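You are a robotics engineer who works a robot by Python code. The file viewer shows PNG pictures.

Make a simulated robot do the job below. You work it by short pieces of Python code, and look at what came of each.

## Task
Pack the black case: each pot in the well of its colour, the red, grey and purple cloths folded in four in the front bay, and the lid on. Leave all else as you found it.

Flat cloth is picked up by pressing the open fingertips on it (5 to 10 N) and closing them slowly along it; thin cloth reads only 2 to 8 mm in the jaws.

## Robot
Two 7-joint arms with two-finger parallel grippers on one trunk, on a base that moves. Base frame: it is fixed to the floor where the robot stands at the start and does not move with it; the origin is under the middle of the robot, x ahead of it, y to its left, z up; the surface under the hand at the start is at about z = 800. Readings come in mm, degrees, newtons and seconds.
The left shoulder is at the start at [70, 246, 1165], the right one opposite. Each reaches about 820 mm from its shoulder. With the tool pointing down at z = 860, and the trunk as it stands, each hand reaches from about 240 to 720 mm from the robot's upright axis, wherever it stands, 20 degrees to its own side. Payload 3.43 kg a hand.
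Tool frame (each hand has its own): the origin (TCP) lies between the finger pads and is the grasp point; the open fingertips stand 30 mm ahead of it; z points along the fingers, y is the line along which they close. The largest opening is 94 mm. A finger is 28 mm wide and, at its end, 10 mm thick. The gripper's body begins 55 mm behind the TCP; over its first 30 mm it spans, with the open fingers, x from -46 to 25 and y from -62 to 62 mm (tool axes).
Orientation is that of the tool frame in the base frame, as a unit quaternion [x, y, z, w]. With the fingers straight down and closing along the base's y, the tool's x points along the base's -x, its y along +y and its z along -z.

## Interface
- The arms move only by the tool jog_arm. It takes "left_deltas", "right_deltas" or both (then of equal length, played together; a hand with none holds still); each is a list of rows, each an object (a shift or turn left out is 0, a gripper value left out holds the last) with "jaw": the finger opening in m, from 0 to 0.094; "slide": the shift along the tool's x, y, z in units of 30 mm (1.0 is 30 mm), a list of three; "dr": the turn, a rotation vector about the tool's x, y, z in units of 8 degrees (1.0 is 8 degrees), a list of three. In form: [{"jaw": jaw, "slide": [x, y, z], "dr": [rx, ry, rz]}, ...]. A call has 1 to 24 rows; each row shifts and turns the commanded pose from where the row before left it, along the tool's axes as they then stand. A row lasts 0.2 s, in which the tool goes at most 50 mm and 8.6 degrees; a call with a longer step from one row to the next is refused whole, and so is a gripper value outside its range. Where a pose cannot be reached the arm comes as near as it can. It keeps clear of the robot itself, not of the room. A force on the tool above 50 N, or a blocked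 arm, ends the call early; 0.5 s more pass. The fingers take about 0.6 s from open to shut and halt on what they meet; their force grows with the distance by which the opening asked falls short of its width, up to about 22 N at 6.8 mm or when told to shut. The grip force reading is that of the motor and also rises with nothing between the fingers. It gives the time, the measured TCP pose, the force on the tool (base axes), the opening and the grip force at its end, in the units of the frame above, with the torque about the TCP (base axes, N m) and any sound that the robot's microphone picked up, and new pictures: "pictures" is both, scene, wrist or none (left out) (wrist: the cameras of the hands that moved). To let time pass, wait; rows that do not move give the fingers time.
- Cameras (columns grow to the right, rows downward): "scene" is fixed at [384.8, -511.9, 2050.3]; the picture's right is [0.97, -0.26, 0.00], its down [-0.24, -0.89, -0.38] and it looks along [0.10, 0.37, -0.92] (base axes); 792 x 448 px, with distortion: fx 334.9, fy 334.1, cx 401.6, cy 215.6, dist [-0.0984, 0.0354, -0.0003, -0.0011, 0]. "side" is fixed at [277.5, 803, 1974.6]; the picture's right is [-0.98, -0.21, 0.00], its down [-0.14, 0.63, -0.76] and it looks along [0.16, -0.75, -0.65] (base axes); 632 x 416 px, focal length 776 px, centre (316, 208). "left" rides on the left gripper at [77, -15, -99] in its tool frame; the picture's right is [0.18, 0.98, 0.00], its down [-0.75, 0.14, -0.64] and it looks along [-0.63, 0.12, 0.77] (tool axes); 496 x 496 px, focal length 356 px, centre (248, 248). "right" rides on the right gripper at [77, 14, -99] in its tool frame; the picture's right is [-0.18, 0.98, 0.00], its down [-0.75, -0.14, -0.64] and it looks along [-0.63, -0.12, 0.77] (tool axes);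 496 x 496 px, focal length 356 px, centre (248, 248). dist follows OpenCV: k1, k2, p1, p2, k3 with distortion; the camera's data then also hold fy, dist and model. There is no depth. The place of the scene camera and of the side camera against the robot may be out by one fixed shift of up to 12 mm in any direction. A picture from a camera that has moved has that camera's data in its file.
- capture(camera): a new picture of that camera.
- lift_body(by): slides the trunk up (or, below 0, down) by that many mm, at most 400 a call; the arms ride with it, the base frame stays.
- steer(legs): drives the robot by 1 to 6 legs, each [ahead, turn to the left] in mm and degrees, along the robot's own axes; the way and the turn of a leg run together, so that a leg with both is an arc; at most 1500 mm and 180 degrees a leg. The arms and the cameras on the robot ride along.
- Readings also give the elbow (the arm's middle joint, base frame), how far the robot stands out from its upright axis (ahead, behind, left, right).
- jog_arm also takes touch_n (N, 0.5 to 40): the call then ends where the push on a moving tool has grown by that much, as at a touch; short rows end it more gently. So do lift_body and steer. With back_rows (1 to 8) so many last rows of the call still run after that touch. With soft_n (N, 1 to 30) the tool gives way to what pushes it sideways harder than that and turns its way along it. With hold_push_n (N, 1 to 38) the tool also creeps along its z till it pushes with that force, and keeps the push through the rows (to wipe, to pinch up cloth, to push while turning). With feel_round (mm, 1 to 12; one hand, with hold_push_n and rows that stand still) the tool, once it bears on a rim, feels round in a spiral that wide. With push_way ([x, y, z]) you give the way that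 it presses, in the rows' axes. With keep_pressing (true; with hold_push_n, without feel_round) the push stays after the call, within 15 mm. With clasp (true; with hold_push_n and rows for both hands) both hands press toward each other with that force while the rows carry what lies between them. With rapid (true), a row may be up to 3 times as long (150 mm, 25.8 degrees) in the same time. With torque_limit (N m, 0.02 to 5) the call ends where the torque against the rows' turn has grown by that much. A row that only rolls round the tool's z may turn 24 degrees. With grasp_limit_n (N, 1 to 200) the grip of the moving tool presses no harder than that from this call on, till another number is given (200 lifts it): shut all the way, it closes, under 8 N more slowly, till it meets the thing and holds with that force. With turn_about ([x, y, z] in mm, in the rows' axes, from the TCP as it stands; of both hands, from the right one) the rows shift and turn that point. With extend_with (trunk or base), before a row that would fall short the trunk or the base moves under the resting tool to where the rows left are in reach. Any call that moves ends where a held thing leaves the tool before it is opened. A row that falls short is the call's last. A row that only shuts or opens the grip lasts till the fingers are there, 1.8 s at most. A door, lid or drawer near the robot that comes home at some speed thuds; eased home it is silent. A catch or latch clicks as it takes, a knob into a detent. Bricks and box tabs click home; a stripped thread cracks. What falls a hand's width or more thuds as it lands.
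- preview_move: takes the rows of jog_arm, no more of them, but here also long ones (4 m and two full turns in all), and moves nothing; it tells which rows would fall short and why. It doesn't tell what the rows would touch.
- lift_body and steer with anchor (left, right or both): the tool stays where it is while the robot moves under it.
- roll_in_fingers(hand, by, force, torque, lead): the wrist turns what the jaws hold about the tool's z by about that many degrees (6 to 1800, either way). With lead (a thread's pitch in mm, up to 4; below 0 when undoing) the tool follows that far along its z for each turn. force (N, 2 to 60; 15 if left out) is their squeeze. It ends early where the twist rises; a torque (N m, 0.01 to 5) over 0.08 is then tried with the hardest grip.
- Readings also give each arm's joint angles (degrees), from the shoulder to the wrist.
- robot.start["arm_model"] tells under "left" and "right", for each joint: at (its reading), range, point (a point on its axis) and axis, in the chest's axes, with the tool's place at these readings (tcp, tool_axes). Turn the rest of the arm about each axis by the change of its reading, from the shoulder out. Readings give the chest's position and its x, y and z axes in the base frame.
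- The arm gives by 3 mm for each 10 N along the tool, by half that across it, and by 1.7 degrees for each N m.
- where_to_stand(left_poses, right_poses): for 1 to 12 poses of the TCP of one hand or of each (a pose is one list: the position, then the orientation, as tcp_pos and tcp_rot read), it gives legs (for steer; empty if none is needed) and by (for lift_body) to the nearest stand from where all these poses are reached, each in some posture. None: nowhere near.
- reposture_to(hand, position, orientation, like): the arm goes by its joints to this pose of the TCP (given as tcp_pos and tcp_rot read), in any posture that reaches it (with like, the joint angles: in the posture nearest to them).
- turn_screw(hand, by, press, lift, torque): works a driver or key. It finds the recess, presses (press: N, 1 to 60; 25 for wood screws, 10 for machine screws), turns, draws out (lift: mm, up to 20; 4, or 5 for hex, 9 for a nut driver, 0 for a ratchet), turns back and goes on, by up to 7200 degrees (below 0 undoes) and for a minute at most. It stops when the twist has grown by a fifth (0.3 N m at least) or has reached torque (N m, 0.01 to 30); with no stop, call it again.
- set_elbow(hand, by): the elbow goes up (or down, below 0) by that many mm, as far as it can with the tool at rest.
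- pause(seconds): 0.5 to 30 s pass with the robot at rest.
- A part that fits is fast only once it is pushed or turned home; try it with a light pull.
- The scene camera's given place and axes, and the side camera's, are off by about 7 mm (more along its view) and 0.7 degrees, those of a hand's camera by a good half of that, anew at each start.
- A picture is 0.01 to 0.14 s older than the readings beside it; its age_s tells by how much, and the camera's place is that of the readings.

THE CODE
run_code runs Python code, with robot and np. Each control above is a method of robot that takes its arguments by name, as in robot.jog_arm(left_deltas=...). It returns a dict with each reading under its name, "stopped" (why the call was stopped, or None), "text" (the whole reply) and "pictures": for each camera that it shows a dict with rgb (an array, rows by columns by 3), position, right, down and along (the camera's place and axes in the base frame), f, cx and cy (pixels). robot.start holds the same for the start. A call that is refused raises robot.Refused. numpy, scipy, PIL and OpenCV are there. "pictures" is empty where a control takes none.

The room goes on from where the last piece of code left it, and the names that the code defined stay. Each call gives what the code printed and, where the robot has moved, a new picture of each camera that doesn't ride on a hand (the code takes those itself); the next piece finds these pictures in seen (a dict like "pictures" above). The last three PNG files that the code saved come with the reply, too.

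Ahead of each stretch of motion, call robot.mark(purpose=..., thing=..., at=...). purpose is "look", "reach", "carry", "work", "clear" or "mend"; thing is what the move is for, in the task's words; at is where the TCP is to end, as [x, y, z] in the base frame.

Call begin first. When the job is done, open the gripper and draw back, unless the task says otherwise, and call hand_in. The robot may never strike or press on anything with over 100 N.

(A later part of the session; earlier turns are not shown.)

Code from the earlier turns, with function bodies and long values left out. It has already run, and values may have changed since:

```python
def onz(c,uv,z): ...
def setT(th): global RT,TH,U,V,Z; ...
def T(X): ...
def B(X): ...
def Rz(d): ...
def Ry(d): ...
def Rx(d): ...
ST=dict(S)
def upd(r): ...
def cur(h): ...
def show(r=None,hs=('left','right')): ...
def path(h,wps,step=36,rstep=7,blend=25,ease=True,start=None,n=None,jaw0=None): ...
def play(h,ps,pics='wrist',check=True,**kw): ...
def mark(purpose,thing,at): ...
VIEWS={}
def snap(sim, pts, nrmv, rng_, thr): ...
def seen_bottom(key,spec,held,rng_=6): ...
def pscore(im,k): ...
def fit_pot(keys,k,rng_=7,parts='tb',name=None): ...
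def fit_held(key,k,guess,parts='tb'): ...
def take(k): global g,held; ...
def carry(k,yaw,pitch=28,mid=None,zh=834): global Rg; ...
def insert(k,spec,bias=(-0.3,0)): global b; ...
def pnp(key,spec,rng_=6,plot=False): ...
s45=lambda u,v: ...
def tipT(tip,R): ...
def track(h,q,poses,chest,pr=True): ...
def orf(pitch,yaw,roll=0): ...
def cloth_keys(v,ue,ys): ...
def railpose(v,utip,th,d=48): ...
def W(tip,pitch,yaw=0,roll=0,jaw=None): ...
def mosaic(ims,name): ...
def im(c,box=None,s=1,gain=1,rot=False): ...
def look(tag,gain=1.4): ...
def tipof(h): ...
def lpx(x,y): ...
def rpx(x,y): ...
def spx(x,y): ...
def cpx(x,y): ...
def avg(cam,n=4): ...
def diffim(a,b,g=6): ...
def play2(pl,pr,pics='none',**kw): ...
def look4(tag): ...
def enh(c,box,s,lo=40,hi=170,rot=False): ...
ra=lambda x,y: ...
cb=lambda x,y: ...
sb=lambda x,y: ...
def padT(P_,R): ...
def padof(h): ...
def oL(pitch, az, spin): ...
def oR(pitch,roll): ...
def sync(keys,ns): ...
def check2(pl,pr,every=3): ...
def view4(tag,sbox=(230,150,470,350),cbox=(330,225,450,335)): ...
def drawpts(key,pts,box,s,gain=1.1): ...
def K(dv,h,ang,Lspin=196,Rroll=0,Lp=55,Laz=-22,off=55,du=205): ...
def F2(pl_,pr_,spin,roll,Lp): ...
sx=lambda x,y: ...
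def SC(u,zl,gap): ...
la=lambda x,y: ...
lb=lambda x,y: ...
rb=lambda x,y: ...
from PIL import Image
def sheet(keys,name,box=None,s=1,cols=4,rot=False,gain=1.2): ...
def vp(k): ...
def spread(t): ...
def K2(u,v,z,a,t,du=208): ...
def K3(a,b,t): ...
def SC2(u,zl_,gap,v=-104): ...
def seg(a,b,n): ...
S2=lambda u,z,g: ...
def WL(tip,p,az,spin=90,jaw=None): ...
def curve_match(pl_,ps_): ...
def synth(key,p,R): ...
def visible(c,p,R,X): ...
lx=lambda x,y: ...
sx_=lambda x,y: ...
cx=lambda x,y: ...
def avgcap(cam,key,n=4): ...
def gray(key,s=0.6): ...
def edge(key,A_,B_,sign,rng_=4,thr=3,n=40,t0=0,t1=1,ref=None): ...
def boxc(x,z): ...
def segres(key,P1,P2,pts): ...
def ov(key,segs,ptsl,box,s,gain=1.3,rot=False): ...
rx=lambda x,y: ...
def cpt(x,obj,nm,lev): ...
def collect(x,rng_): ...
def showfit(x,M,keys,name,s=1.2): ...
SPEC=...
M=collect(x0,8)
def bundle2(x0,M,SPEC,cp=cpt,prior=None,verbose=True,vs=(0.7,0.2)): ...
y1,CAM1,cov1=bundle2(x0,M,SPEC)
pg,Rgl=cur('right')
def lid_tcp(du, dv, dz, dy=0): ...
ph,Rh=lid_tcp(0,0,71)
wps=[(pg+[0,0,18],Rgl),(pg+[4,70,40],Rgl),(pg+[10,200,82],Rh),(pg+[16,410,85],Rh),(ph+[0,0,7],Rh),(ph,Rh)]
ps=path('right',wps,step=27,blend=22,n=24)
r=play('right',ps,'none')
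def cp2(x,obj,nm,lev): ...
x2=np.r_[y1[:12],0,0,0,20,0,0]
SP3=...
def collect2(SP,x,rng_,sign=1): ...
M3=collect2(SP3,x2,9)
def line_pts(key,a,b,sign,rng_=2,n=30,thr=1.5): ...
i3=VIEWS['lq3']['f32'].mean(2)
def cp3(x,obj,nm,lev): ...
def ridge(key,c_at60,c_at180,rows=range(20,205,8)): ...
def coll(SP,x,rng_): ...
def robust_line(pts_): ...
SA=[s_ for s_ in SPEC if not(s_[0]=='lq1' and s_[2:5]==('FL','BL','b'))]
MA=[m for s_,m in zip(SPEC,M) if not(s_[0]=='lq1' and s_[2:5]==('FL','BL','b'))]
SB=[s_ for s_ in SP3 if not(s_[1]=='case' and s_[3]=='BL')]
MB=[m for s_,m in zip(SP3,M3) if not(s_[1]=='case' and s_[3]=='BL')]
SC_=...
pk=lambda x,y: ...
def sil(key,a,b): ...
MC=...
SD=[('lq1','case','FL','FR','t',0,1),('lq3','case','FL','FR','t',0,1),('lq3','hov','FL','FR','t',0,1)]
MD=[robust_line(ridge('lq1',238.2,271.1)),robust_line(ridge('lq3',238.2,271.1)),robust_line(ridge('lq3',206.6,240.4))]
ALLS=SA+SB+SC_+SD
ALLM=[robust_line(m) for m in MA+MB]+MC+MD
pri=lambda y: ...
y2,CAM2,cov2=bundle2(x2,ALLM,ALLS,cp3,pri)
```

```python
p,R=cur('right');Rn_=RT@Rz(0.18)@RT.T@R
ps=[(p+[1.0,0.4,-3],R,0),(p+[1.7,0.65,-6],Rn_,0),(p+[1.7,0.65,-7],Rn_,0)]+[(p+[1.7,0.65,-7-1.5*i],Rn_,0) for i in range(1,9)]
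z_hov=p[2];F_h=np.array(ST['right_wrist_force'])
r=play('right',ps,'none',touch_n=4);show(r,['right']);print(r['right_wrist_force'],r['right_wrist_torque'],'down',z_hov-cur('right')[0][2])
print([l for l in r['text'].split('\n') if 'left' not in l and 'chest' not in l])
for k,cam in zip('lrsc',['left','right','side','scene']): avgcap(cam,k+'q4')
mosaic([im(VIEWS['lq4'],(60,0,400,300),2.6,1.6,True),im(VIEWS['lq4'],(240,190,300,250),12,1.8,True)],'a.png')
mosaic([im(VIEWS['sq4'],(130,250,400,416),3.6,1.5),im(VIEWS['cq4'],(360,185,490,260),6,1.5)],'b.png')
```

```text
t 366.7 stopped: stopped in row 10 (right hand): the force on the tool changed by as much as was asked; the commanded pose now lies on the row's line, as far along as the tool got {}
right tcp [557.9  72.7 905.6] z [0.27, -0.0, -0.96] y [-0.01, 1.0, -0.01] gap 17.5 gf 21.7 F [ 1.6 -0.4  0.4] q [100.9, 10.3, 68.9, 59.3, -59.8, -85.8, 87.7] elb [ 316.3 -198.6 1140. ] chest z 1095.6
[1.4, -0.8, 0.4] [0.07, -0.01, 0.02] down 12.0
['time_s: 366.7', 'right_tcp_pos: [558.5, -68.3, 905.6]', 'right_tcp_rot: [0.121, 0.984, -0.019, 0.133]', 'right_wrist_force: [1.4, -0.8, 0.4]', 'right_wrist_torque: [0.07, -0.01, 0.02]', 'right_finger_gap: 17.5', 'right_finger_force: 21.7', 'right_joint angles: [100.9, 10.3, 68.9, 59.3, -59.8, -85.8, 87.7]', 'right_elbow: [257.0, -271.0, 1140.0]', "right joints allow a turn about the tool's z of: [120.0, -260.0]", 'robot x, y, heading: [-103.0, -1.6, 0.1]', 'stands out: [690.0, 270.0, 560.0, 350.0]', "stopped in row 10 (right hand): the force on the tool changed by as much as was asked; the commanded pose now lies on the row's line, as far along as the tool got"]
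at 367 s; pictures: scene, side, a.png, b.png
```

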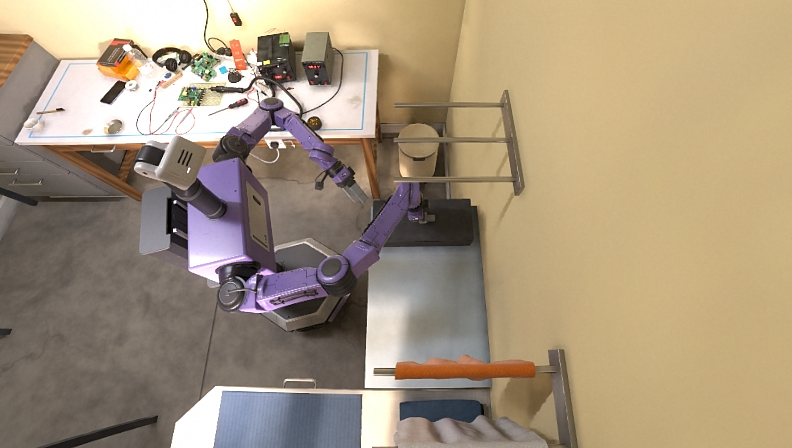

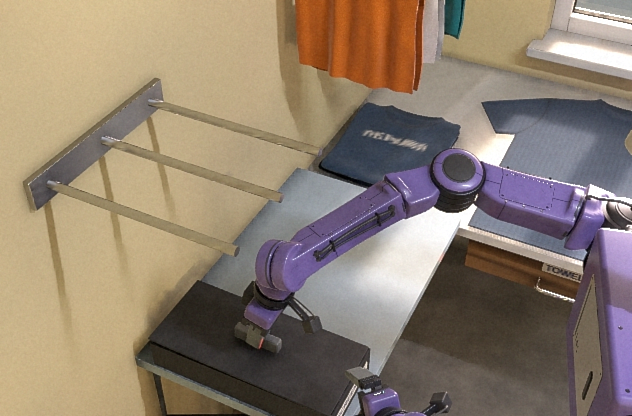

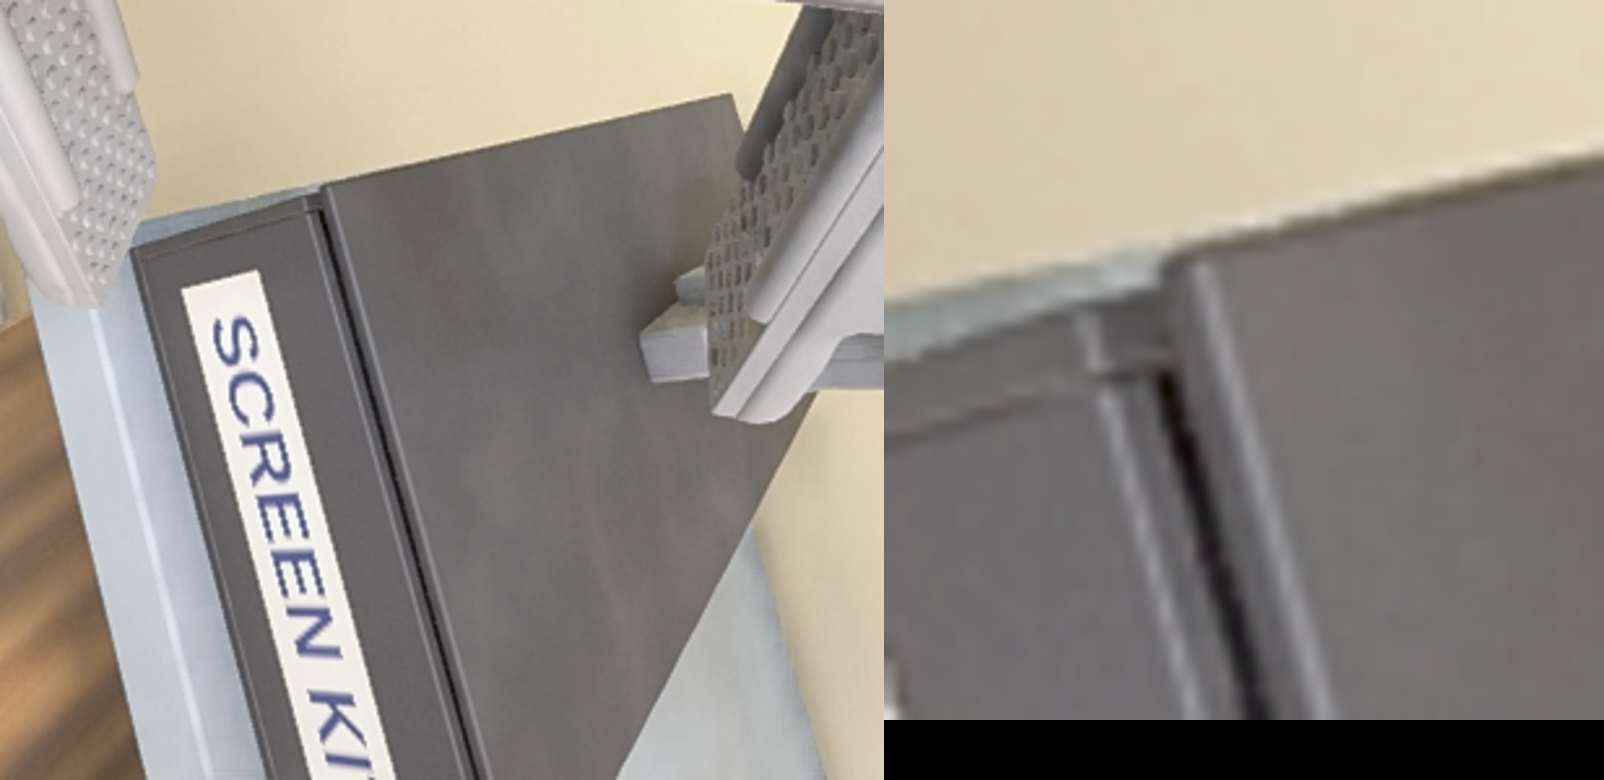

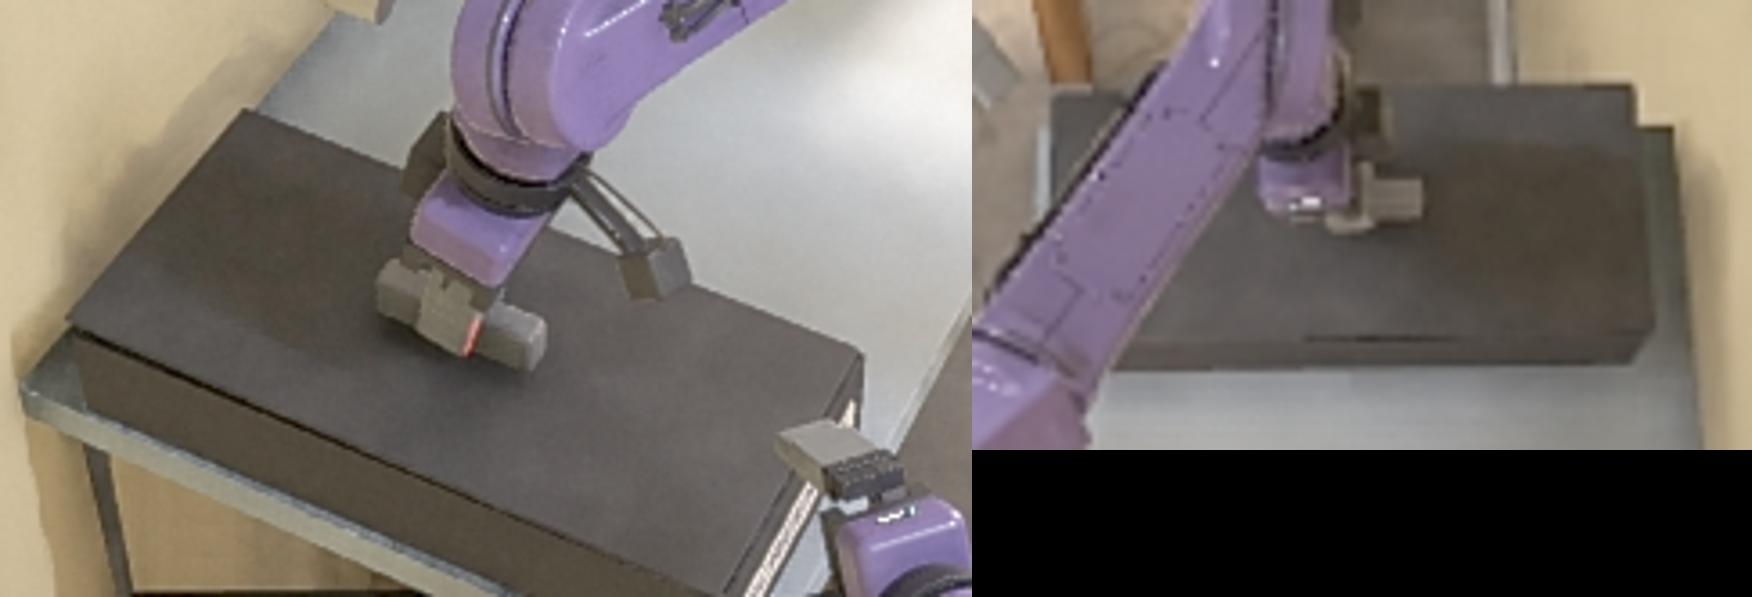

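```python
def hovfit(tag,guess,r60,r180,dzprior):
    xg=np.r_[y2[:12],guess]
    SP=[(k[0]+tag,)+tuple(rest) for k,*rest in SB];Mx=[robust_line(m) for m in coll(SP,xg,9)]
    ok=[i for i,m in enumerate(Mx) if len(m)>5];SP=[SP[i] for i in ok];Mx=[Mx[i] for i in ok]
    key='l'+tag
    S2_=[(key,'case','FLb','FLt','x',0,1),(key,'case','FL','FR','t',0,1),(key,'hov','FL','FR','t',0,1),(key,'hov','FL','BL','t',0,1)]
    M2_=[sil(key,pk(145,244),pk(295,199)),robust_line(ridge(key,237.7,270.6)),robust_line(ridge(key,r60,r180)),sil(key,pk(345,181),pk(480,149))]
    base=[(s_,m) for s_,m in zip(ALLS,ALLM) if s_[1]!='hov' and len(m)>5]
    pr_=lambda y:np.array([(y[3]-y[9])/0.5,(y[4]-y[10])/0.5,(y[15]-dzprior)/1.0])
    y,C_,cov=bundle2(xg,[m for s_,m in base]+Mx+M2_,[s_ for s_,m in base]+SP+S2_,cp3,pr_)
    print('offset du,dv,dyaw,dz,pitch,roll',np.round(y[12:18],2).tolist());return y,C_
i4=VIEWS['lq4']['f32'].mean(2)
print(np.round(i4[60,222:245]).astype(int).tolist());print(np.round(i4[180,255:278]).astype(int).tolist())
a_=222+int(np.argmax(i4[60,222:234]));b_=255+int(np.argmax(i4[180,255:267]));print(a_,b_)
y4,C4=hovfit('q4',[0,0,0,8.5,-0.7,0],a_,b_,8.5)
```

```text
[72, 73, 71, 71, 79, 100, 80, 53, 46, 44, 25, 9, 40, 49, 48, 71, 94, 65, 58, 59, 60, 60, 59]
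[59, 60, 59, 58, 72, 103, 72, 45, 45, 32, 11, 9, 35, 54, 52, 68, 102, 66, 58, 59, 61, 62, 61]
227 260
x  [564.18, 72.73, -0.08, 374.21, 166.99, 860.31, 544.69, -409.46, -0.28, 371.33, 166.6, 810.38, -0.94, 0.64, -0.19, 10.36, -1.08, 0.59]
sd [0.93, 0.98, 0.15, 1.05, 0.42, 0.23, 1.25, 1.15, 0.17, 0.85, 0.54, 1.03, 0.45, 0.3, 0.09, 0.46, 0.11, 0.19]
left [3.04, 0.15, -0.36, 0.19, 0.45, -0.27]
right [2.58, 1.52, -2.51, 0.19, 0.19, -0.11]
side [-3.49, 5.36, 2.47, -0.23, -0.16, -0.44]
scene [0.19, -1.42, -3.34, -0.08, 0.03, -0.16]
[('sp4', 'l', 'BLBR', 0.35, 0.08), ('sp4', 'l', 'FLFR', -0.38, 0.08), ('sq4', 'h', 'FRFL', -0.5, 0.73)]
offset du,dv,dyaw,dz,pitch,roll [-0.94, 0.64, -0.19, 10.36, -1.08, 0.59]
at 367 s; pictures: none, as the robot has not moved
```

```python
avgcap('side','sq5',10);avgcap('scene','cq5',10);avgcap('left','lq5',6)
def zoom(key,box,s,lo=0,hi=130,rot=False):
    a=VIEWS[key].get('f32',VIEWS[key]['rgb']).astype(float);a=np.clip((a-lo)/(hi-lo),0,1)**0.8*255
    i=Image.fromarray(a.astype(np.uint8)).crop(box)
    if rot: i=i.rotate(180)
    return i.resize((int(i.width*s),int(i.height*s)),Image.LANCZOS)
mosaic([zoom('sq5',(140,270,380,416),7)],'a.png')
mosaic([zoom('sq2',(140,320,190,370),11),zoom('sq3',(140,320,190,370),11),zoom('sq5',(140,320,190,370),11)],'b.png')
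mosaic([zoom('lq1',(100,240,160,290),9,0,255,True),zoom('lq3',(100,240,160,290),9,0,255,True),zoom('lq5',(100,240,160,290),9,0,255,True)],'c.png')
def vline(key,cam,a,b,z):
    pts_=sil(key,a,b);return np.array([T(onz(cam,p_,z(p_) if callable(z) else z)) for p_ in pts_])
print('cam',T(C4['lq4']['position']))
for nm,key,cam,a,b,z in[('case near','lq1',C4['lq1'],pk(310,196),pk(440,168),860.3),('case far','lq1',C4['lq1'],pk(600,124),pk(700,100),860.3),('lid near','lq4',C4['lq4'],pk(345,181),pk(480,149),868),('lid far','lq4',C4['lq4'],pk(600,123),pk(722,96),872)]:
    X=vline(key,cam,a,b,z);print(nm,np.round(X[:3].mean(0),2).tolist(),np.round(X[-3:].mean(0),2).tolist(),len(X))
```

```text
cam [212.8 149.6 992.3]
case near [383.29, 156.44, 860.3] [407.02, 156.32, 860.3] 9
case far [578.38, 156.22, 860.3] [723.64, 156.11, 860.3] 24
lid near [386.88, 157.49, 868.0] [448.86, 157.24, 868.0] 24
lid far [549.65, 156.59, 872.0] [728.55, 156.11, 872.0] 24
at 367 s; pictures: a.png, b.png, c.png
```

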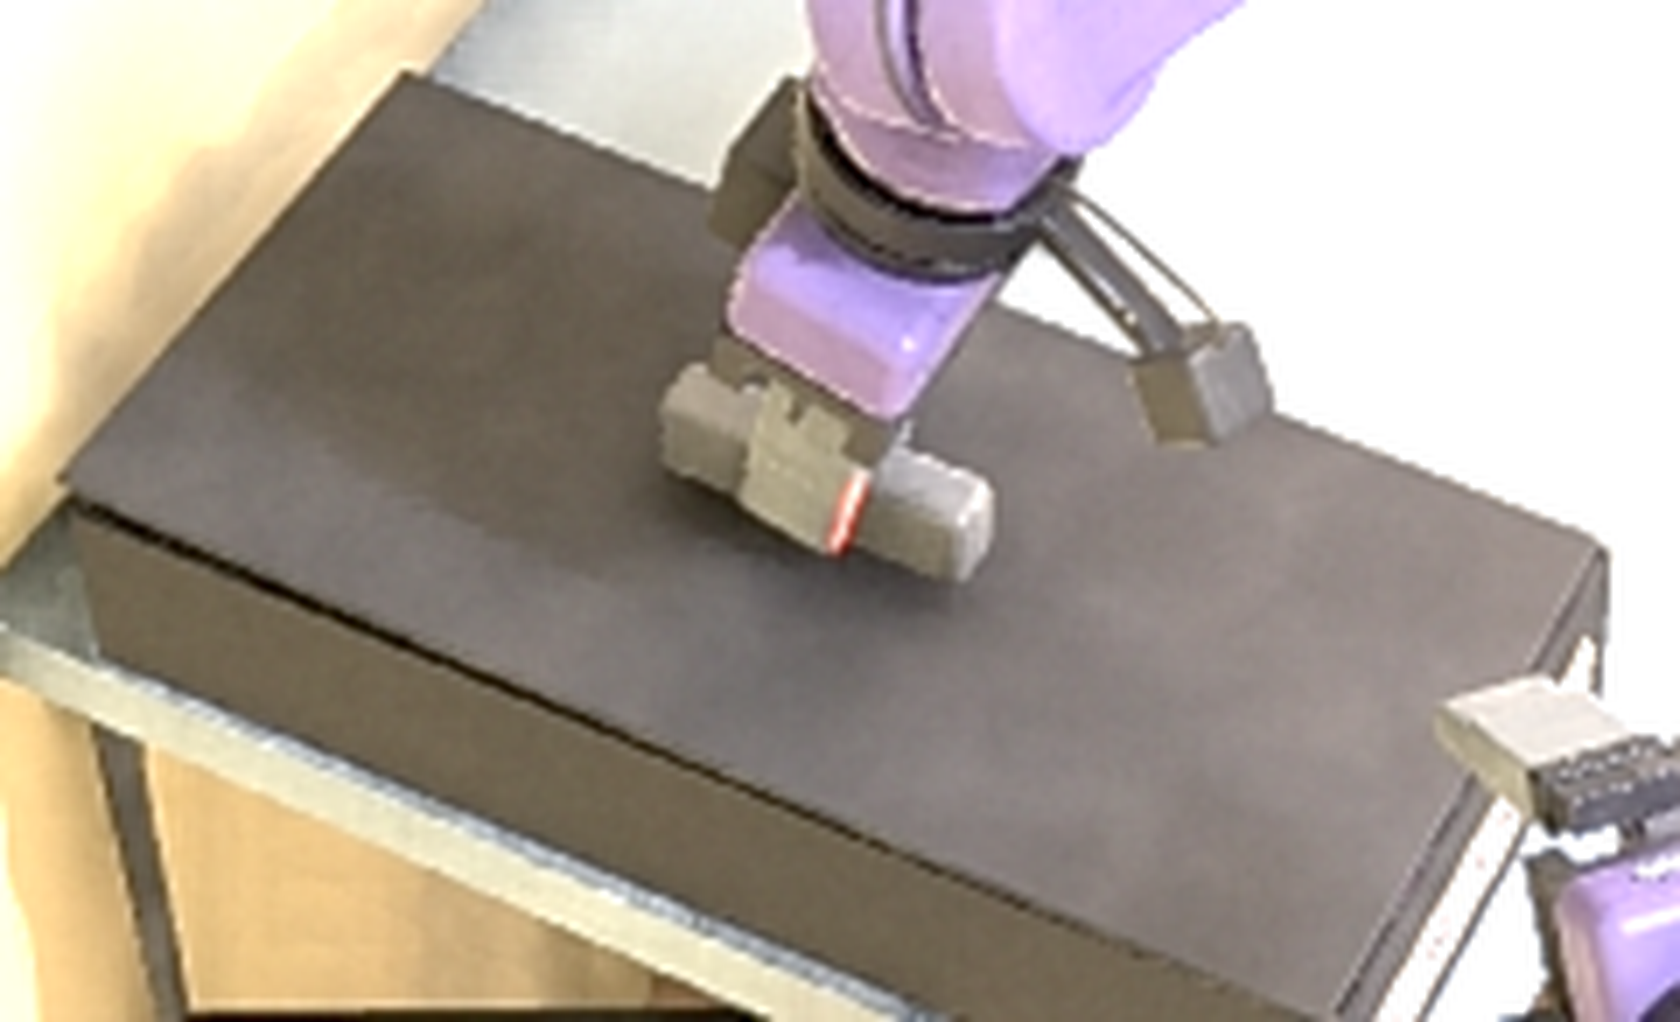

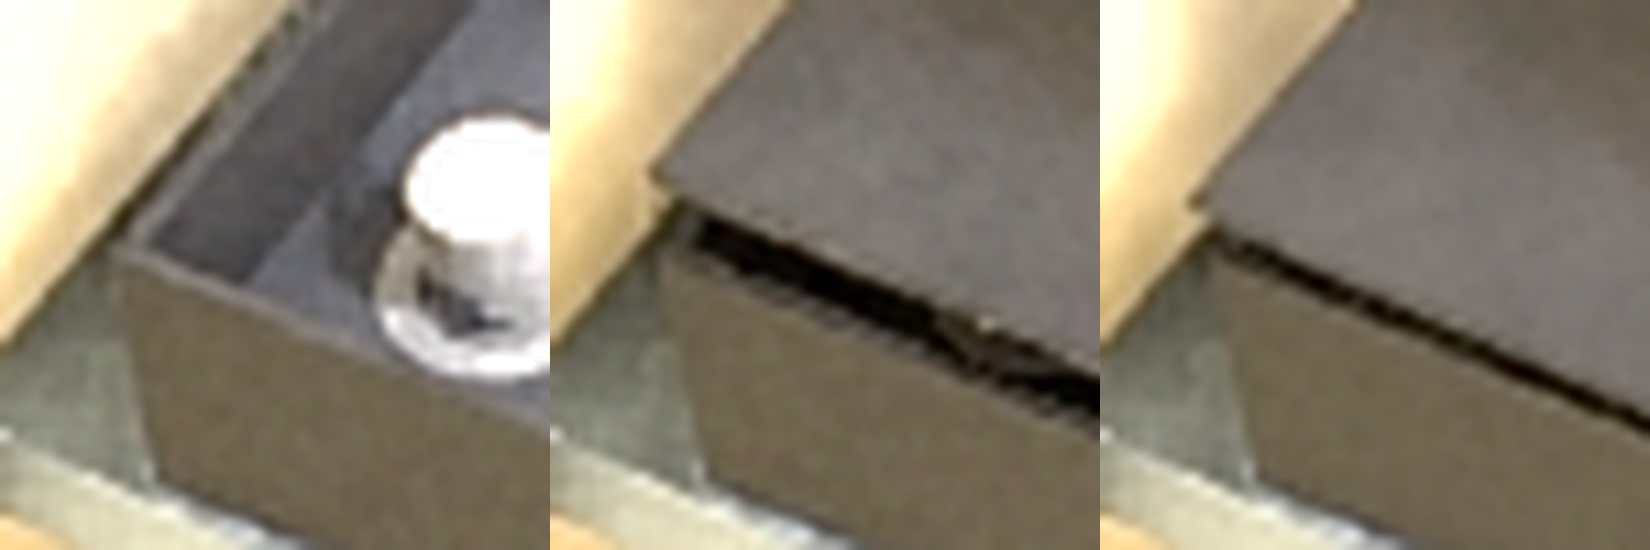

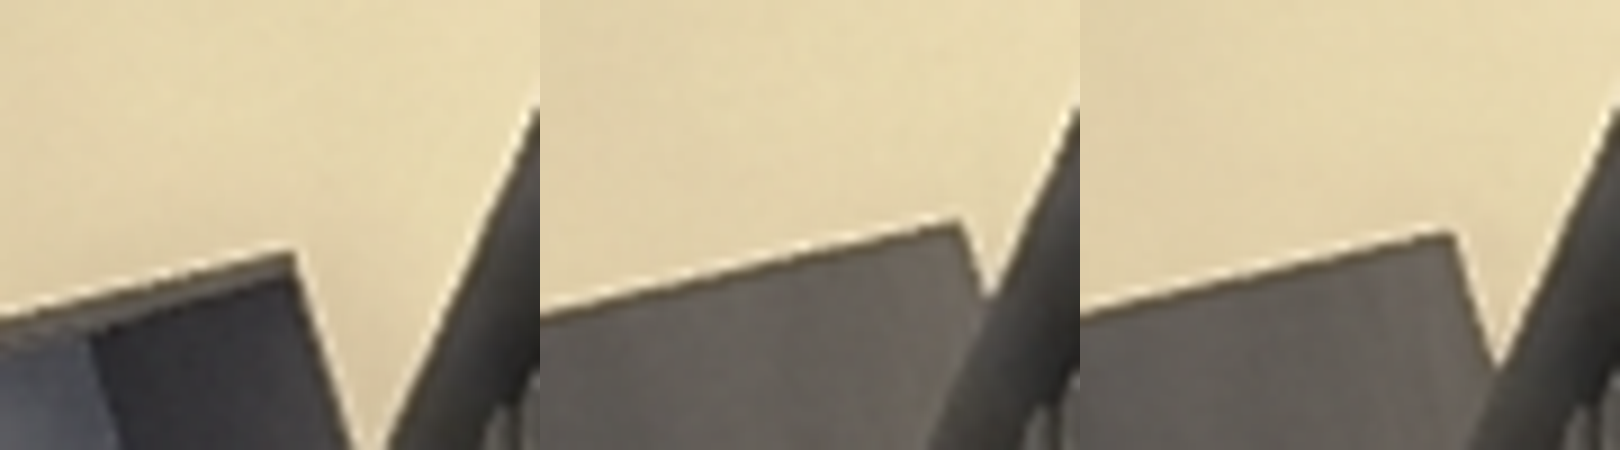

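```python
p,R=cur('right')
def relrows(steps,R):
    return [{'slide':(R.T@B(np.array(d,float))/30).tolist(),'dr':(R.T@B(np.array(w_,float))/8).tolist()} for d,w_ in steps]
steps=[((-1.3,-0.3,0.3),(0,0,0.08)),((-1.3,-0.3,0),(0,0,0.08)),((0,0,0),(0,0,0))]+[((0,0,-1.0),(0,0,0))]*9
mark('carry','lid',p+[-2.6,-0.6,-5])
r=upd(robot.jog_arm(right_deltas=relrows(steps,R),touch_n=5,pictures='none'));show(r,['right']);print(r['right_wrist_force'],r['right_wrist_torque'],'down',z_hov-cur('right')[0][2])
print([l for l in r['text'].split('\n') if 'sound' in l or 'click' in l or 'heard' in l])
for k,cam in zip('lrsc',['left','right','side','scene']): avgcap(cam,k+'q6',6)
mosaic([zoom('sq6',(140,270,380,416),6)],'a.png')
mosaic([zoom('lq5',(240,190,300,250),8,0,160,True),zoom('lq6',(240,190,300,250),8,0,160,True),zoom('lq6',(100,240,160,290),9,0,255,True)],'c.png')
```

```text
t 369.2 stopped: stopped in row 10 (right hand): the force on the tool changed by as much as was asked; the commanded pose now lies on the row's line, as far along as the tool got {}
right tcp [554.4  71.9 901.7] z [0.25, 0.0, -0.97] y [-0.01, 1.0, -0.0] gap 17.5 gf 22.7 F [ 1.1 -0.6 -0.4] q [100.9, 10.7, 68.6, 60.2, -59.4, -85.5, 87.4] elb [ 316.8 -200.5 1140. ] chest z 1095.6
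[0.9, -0.9, -0.4] [0.18, 0.23, 0.03] down 15.899999999999977
[]
at 369 s; pictures: scene, side, a.png, c.png
```

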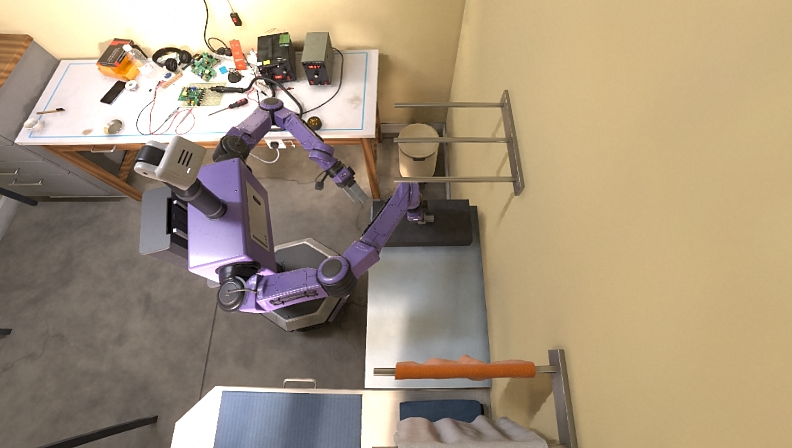

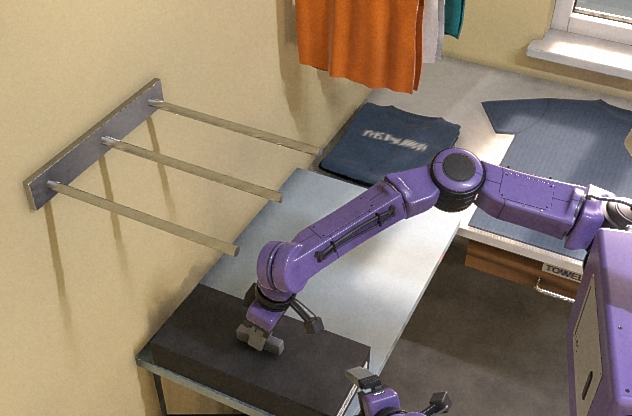

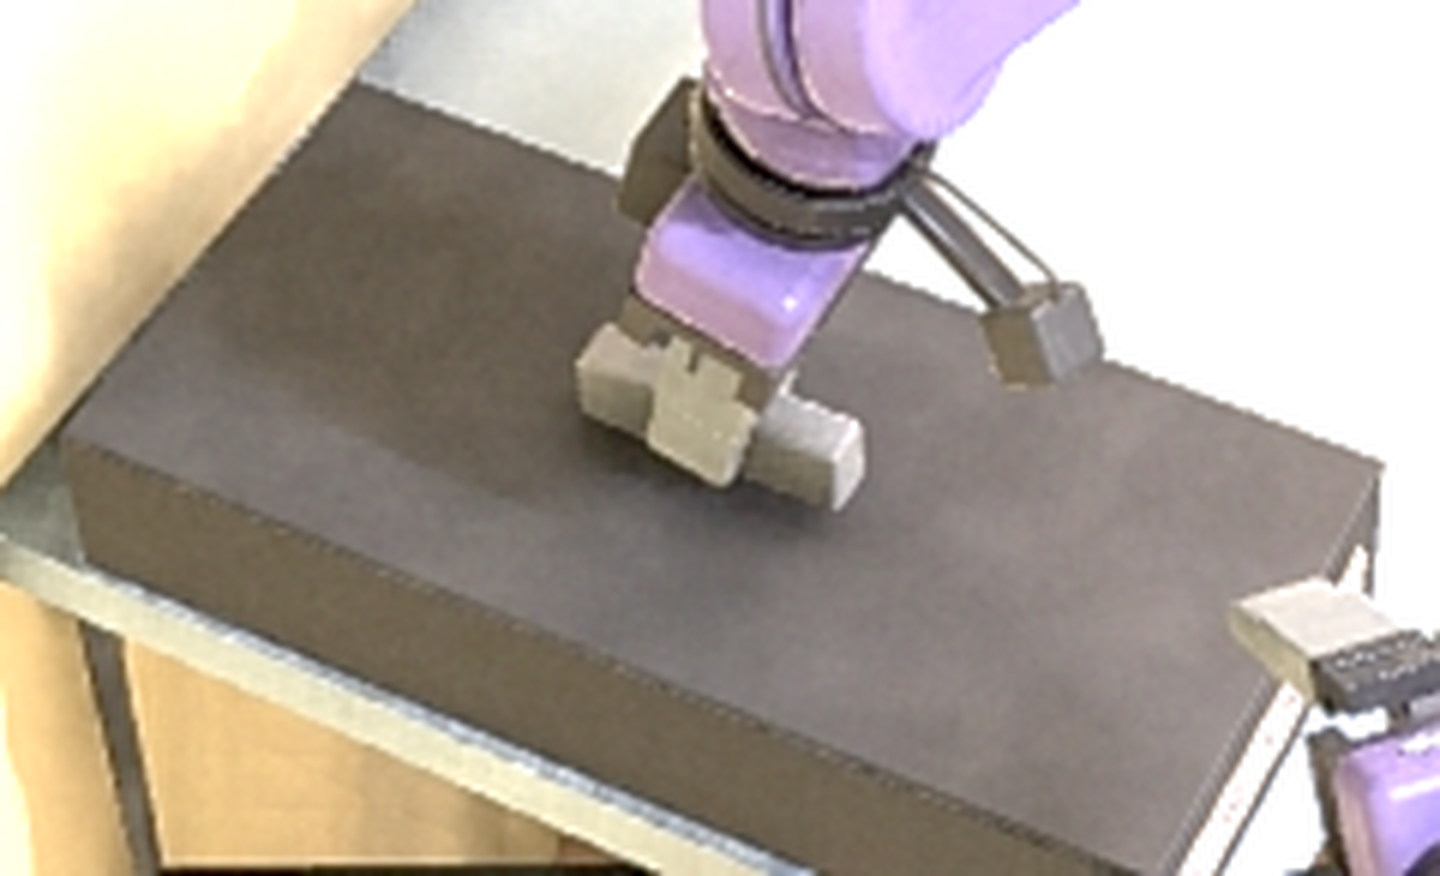

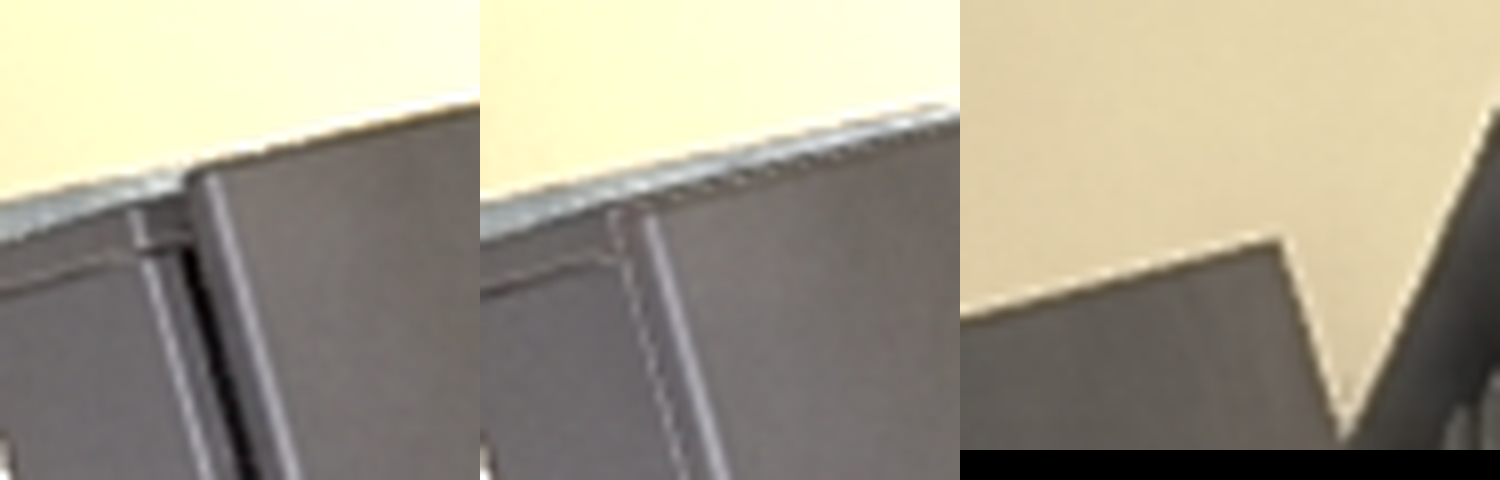

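```python
p,R=cur('right');mark('work','lid',p+[0,0,-1])
r=upd(robot.jog_arm(right_deltas=[{'slide':[0,0,0]}]*7,hold_push_n=28,push_way=(R.T@np.array([0,0,-1.])).tolist(),pictures='none'));show(r,['right'])
print([l for l in r['text'].split('\n') if 'left' not in l and 'chest' not in l])
for k,cam in zip('lrsc',['left','right','side','scene']): avgcap(cam,k+'q7',4)
mosaic([zoom('lq6',(240,190,300,250),8,0,160,True),zoom('lq7',(240,190,300,250),8,0,160,True),zoom('lq7',(100,240,160,290),9,0,255,True)],'c.png')
mosaic([im(VIEWS['rq6'],(120,50,380,330),2.5,1.3,True),im(VIEWS['rq7'],(120,50,380,330),2.5,1.3,True)],'a.png')
```

```text
t 370.8 stopped: None {}
right tcp [554.1  72.  901. ] z [0.27, 0.0, -0.96] y [-0.01, 1.0, -0.0] gap 17.8 gf 22.3 F [ 3.6 -2.1 25.1] q [100.9, 10.5, 67.8, 60.4, -60.5, -84.0, 87.4] elb [ 316.6 -199.5 1140. ] chest z 1095.7
['time_s: 370.8', 'right_tcp_pos: [554.6, -68.1, 901.0]', 'right_tcp_rot: [0.117, 0.983, -0.017, 0.137]', 'right_wrist_force: [3.0, -2.9, 25.1]', 'right_mean force: [2.99, -1.67, 18.12]', 'right_wrist_torque: [-0.03, 0.02, 0.07]', 'right_finger_gap: 17.8', 'right_finger_force: 22.3', 'right_joint angles: [100.9, 10.5, 67.8, 60.4, -60.5, -84.0, 87.4]', 'right_elbow: [257.0, -272.0, 1140.0]', "right joints allow a turn about the tool's z of: [120.0, -260.0]", 'robot x, y, heading: [-103.0, -1.6, 0.1]', 'stands out: [690.0, 270.0, 560.0, 350.0]']
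at 371 s; pictures: scene, side, c.png, a.png
```

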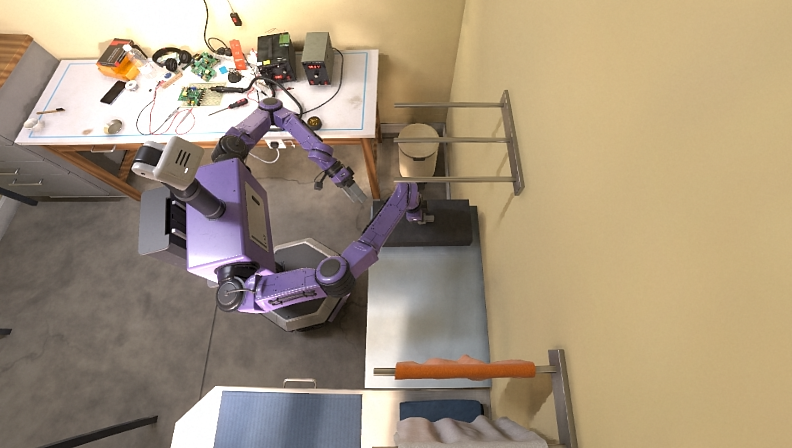

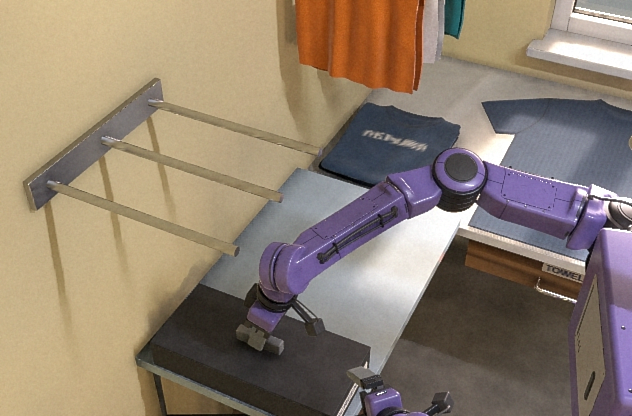

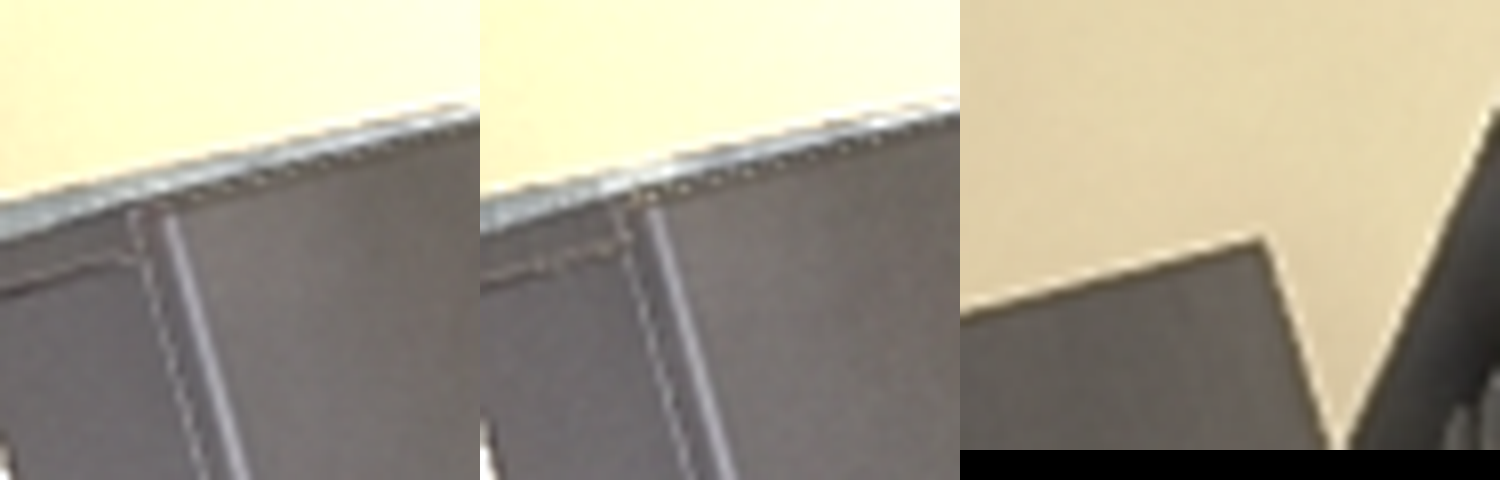

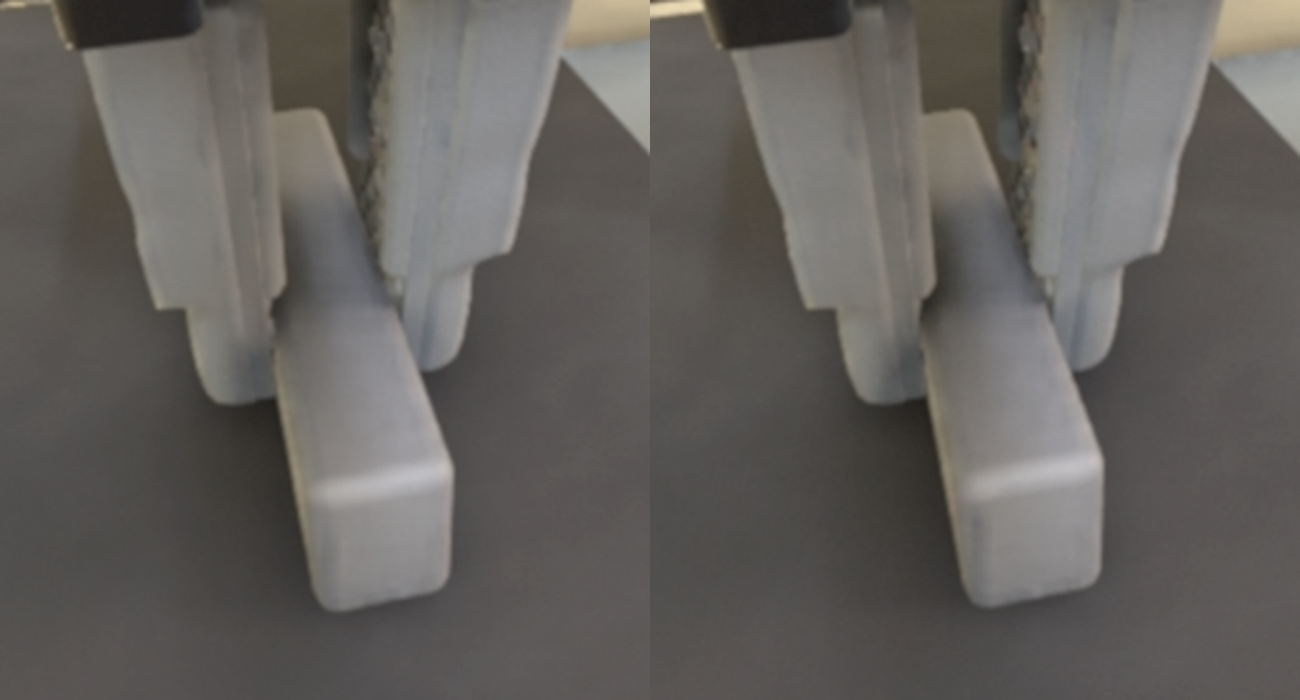

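```python
r=upd(robot.pause(seconds=0.5));show(r,['right']);Fz_=r['right_wrist_force'][2]
p,R=cur('right');z_seat=p[2]
up_=max(0,Fz_-1.0)*0.28+2.4;print('up',up_)
mark('work','lid',p+[0,0,2])
n_=max(2,int(np.ceil(up_/2.5)))
r=upd(robot.jog_arm(right_deltas=relrows([((0,0,up_/n_),(0,0,0))]*n_+[((0,0,0),(0,0,0))]*3,R),pictures='none'));show(r,['right'])
print([l for l in r['text'].split('\n') if 'left' not in l and 'chest' not in l and ('force' in l or 'sound' in l or 'torque' in l)],'risen',cur('right')[0][2]-z_seat)
for k,cam in zip('ls',['left','side']): avgcap(cam,k+'q8',4)
mosaic([zoom('lq7',(240,190,300,250),8,0,160,True),zoom('lq8',(240,190,300,250),8,0,160,True),zoom('lq8',(100,240,160,290),9,0,255,True)],'c.png')
```

```text
t 371.4 stopped: None {}
right tcp [554.1  72.  900.8] z [0.27, 0.0, -0.96] y [-0.01, 1.0, -0.0] gap 17.5 gf 22.1 F [ 3.1 -1.8 25.1] q [100.9, 10.6, 67.8, 60.5, -60.5, -84.0, 87.5] elb [ 316.6 -199.5 1140. ] chest z 1095.7
up 9.148000000000001
t 372.8 stopped: None {}
right tcp [554.2  72.  900.8] z [0.27, 0.0, -0.96] y [-0.01, 1.0, -0.0] gap 17.5 gf 21.8 F [ 0.2 -1.   7.8] q [101.5, 10.7, 67.3, 61.0, -60.0, -83.7, 87.5] elb [ 315.8 -200.8 1142. ] chest z 1095.6
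['right_wrist_force: [-0.1, -1.0, 7.8]', 'right_mean force: [-0.09, -0.96, 8.32]', 'right_wrist_torque: [-0.05, -0.15, 0.03]', 'right_finger_force: 21.8'] risen 0.0
at 373 s; pictures: scene, side, c.png
```

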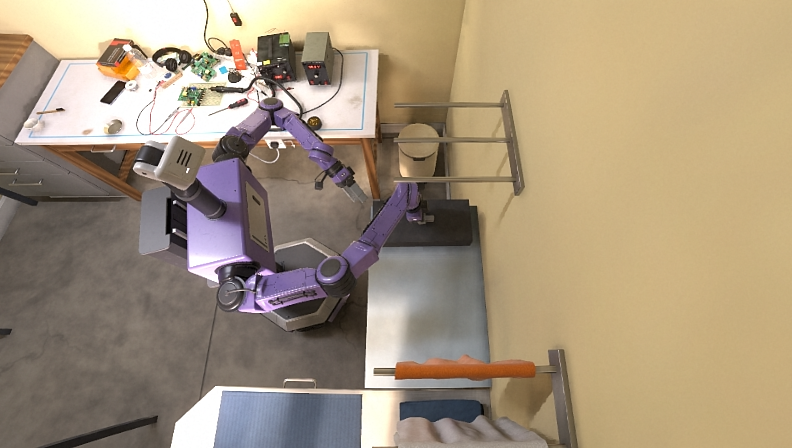

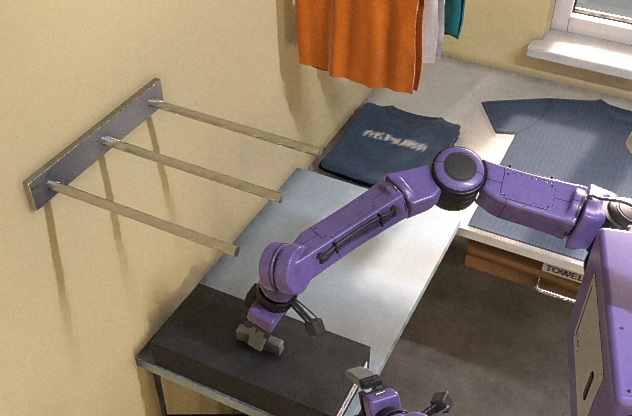

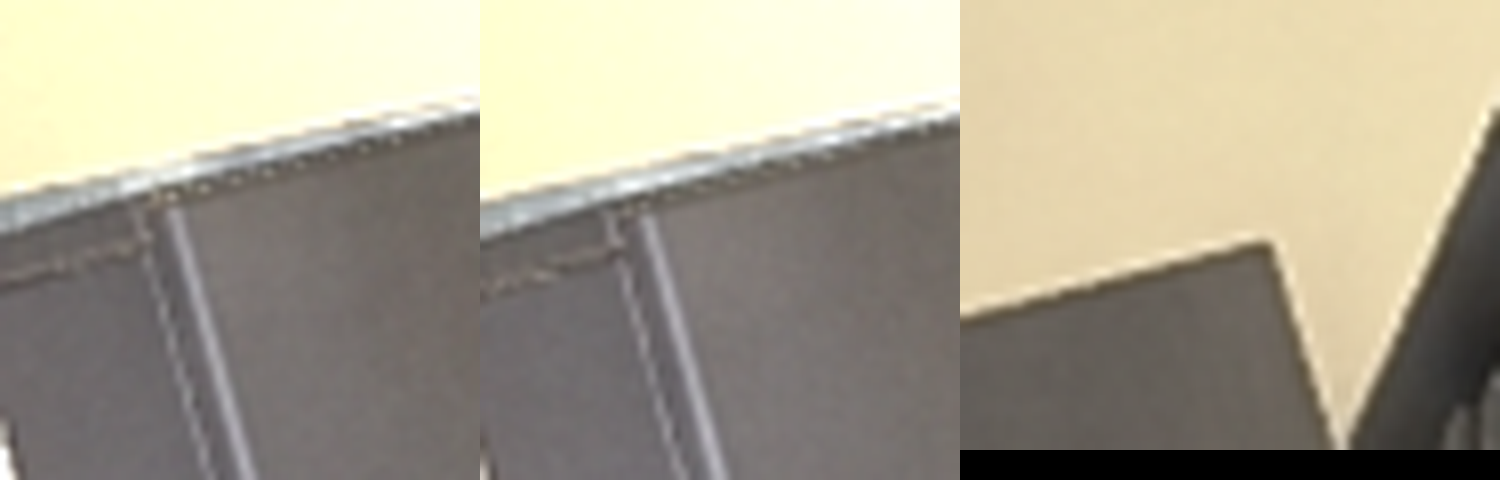

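```python
r=upd(robot.jog_arm(right_deltas=relrows([((0,0,2.1),(0,0,0))]*3+[((0,0,0),(0,0,0))]*3,R),pictures='none'));show(r,['right'])
print([l for l in r['text'].split('\n') if 'left' not in l and 'chest' not in l and ('force' in l or 'sound' in l or 'torque' in l)],'risen',cur('right')[0][2]-z_seat)
for k,cam in zip('ls',['left','side']): avgcap(cam,k+'q9',4)
mosaic([zoom('lq8',(240,190,300,250),8,0,160,True),zoom('lq9',(240,190,300,250),8,0,160,True),zoom('lq9',(100,240,160,290),9,0,255,True)],'c.png')
mosaic([im(VIEWS['lq8'],(200,0,400,260),3,1.6,True),im(VIEWS['lq9'],(200,0,400,260),3,1.6,True)],'a.png')
```

```text
t 374.1 stopped: None {}
right tcp [555.1  72.2 902.2] z [0.26, 0.0, -0.97] y [-0.01, 1.0, -0.0] gap 17.5 gf 22.0 F [ 1.6 -0.1 -0.6] q [101.6, 10.4, 67.4, 60.3, -58.8, -84.5, 87.1] elb [ 315.6 -199.8 1143. ] chest z 1095.6
['right_wrist_force: [1.5, -0.5, -0.6]', 'right_mean force: [1.42, -0.64, -0.38]', 'right_wrist_torque: [0.01, 0.13, -0.01]', 'right_finger_force: 22.0'] risen 1.400000000000091
at 374 s; pictures: scene, side, c.png, a.png
```

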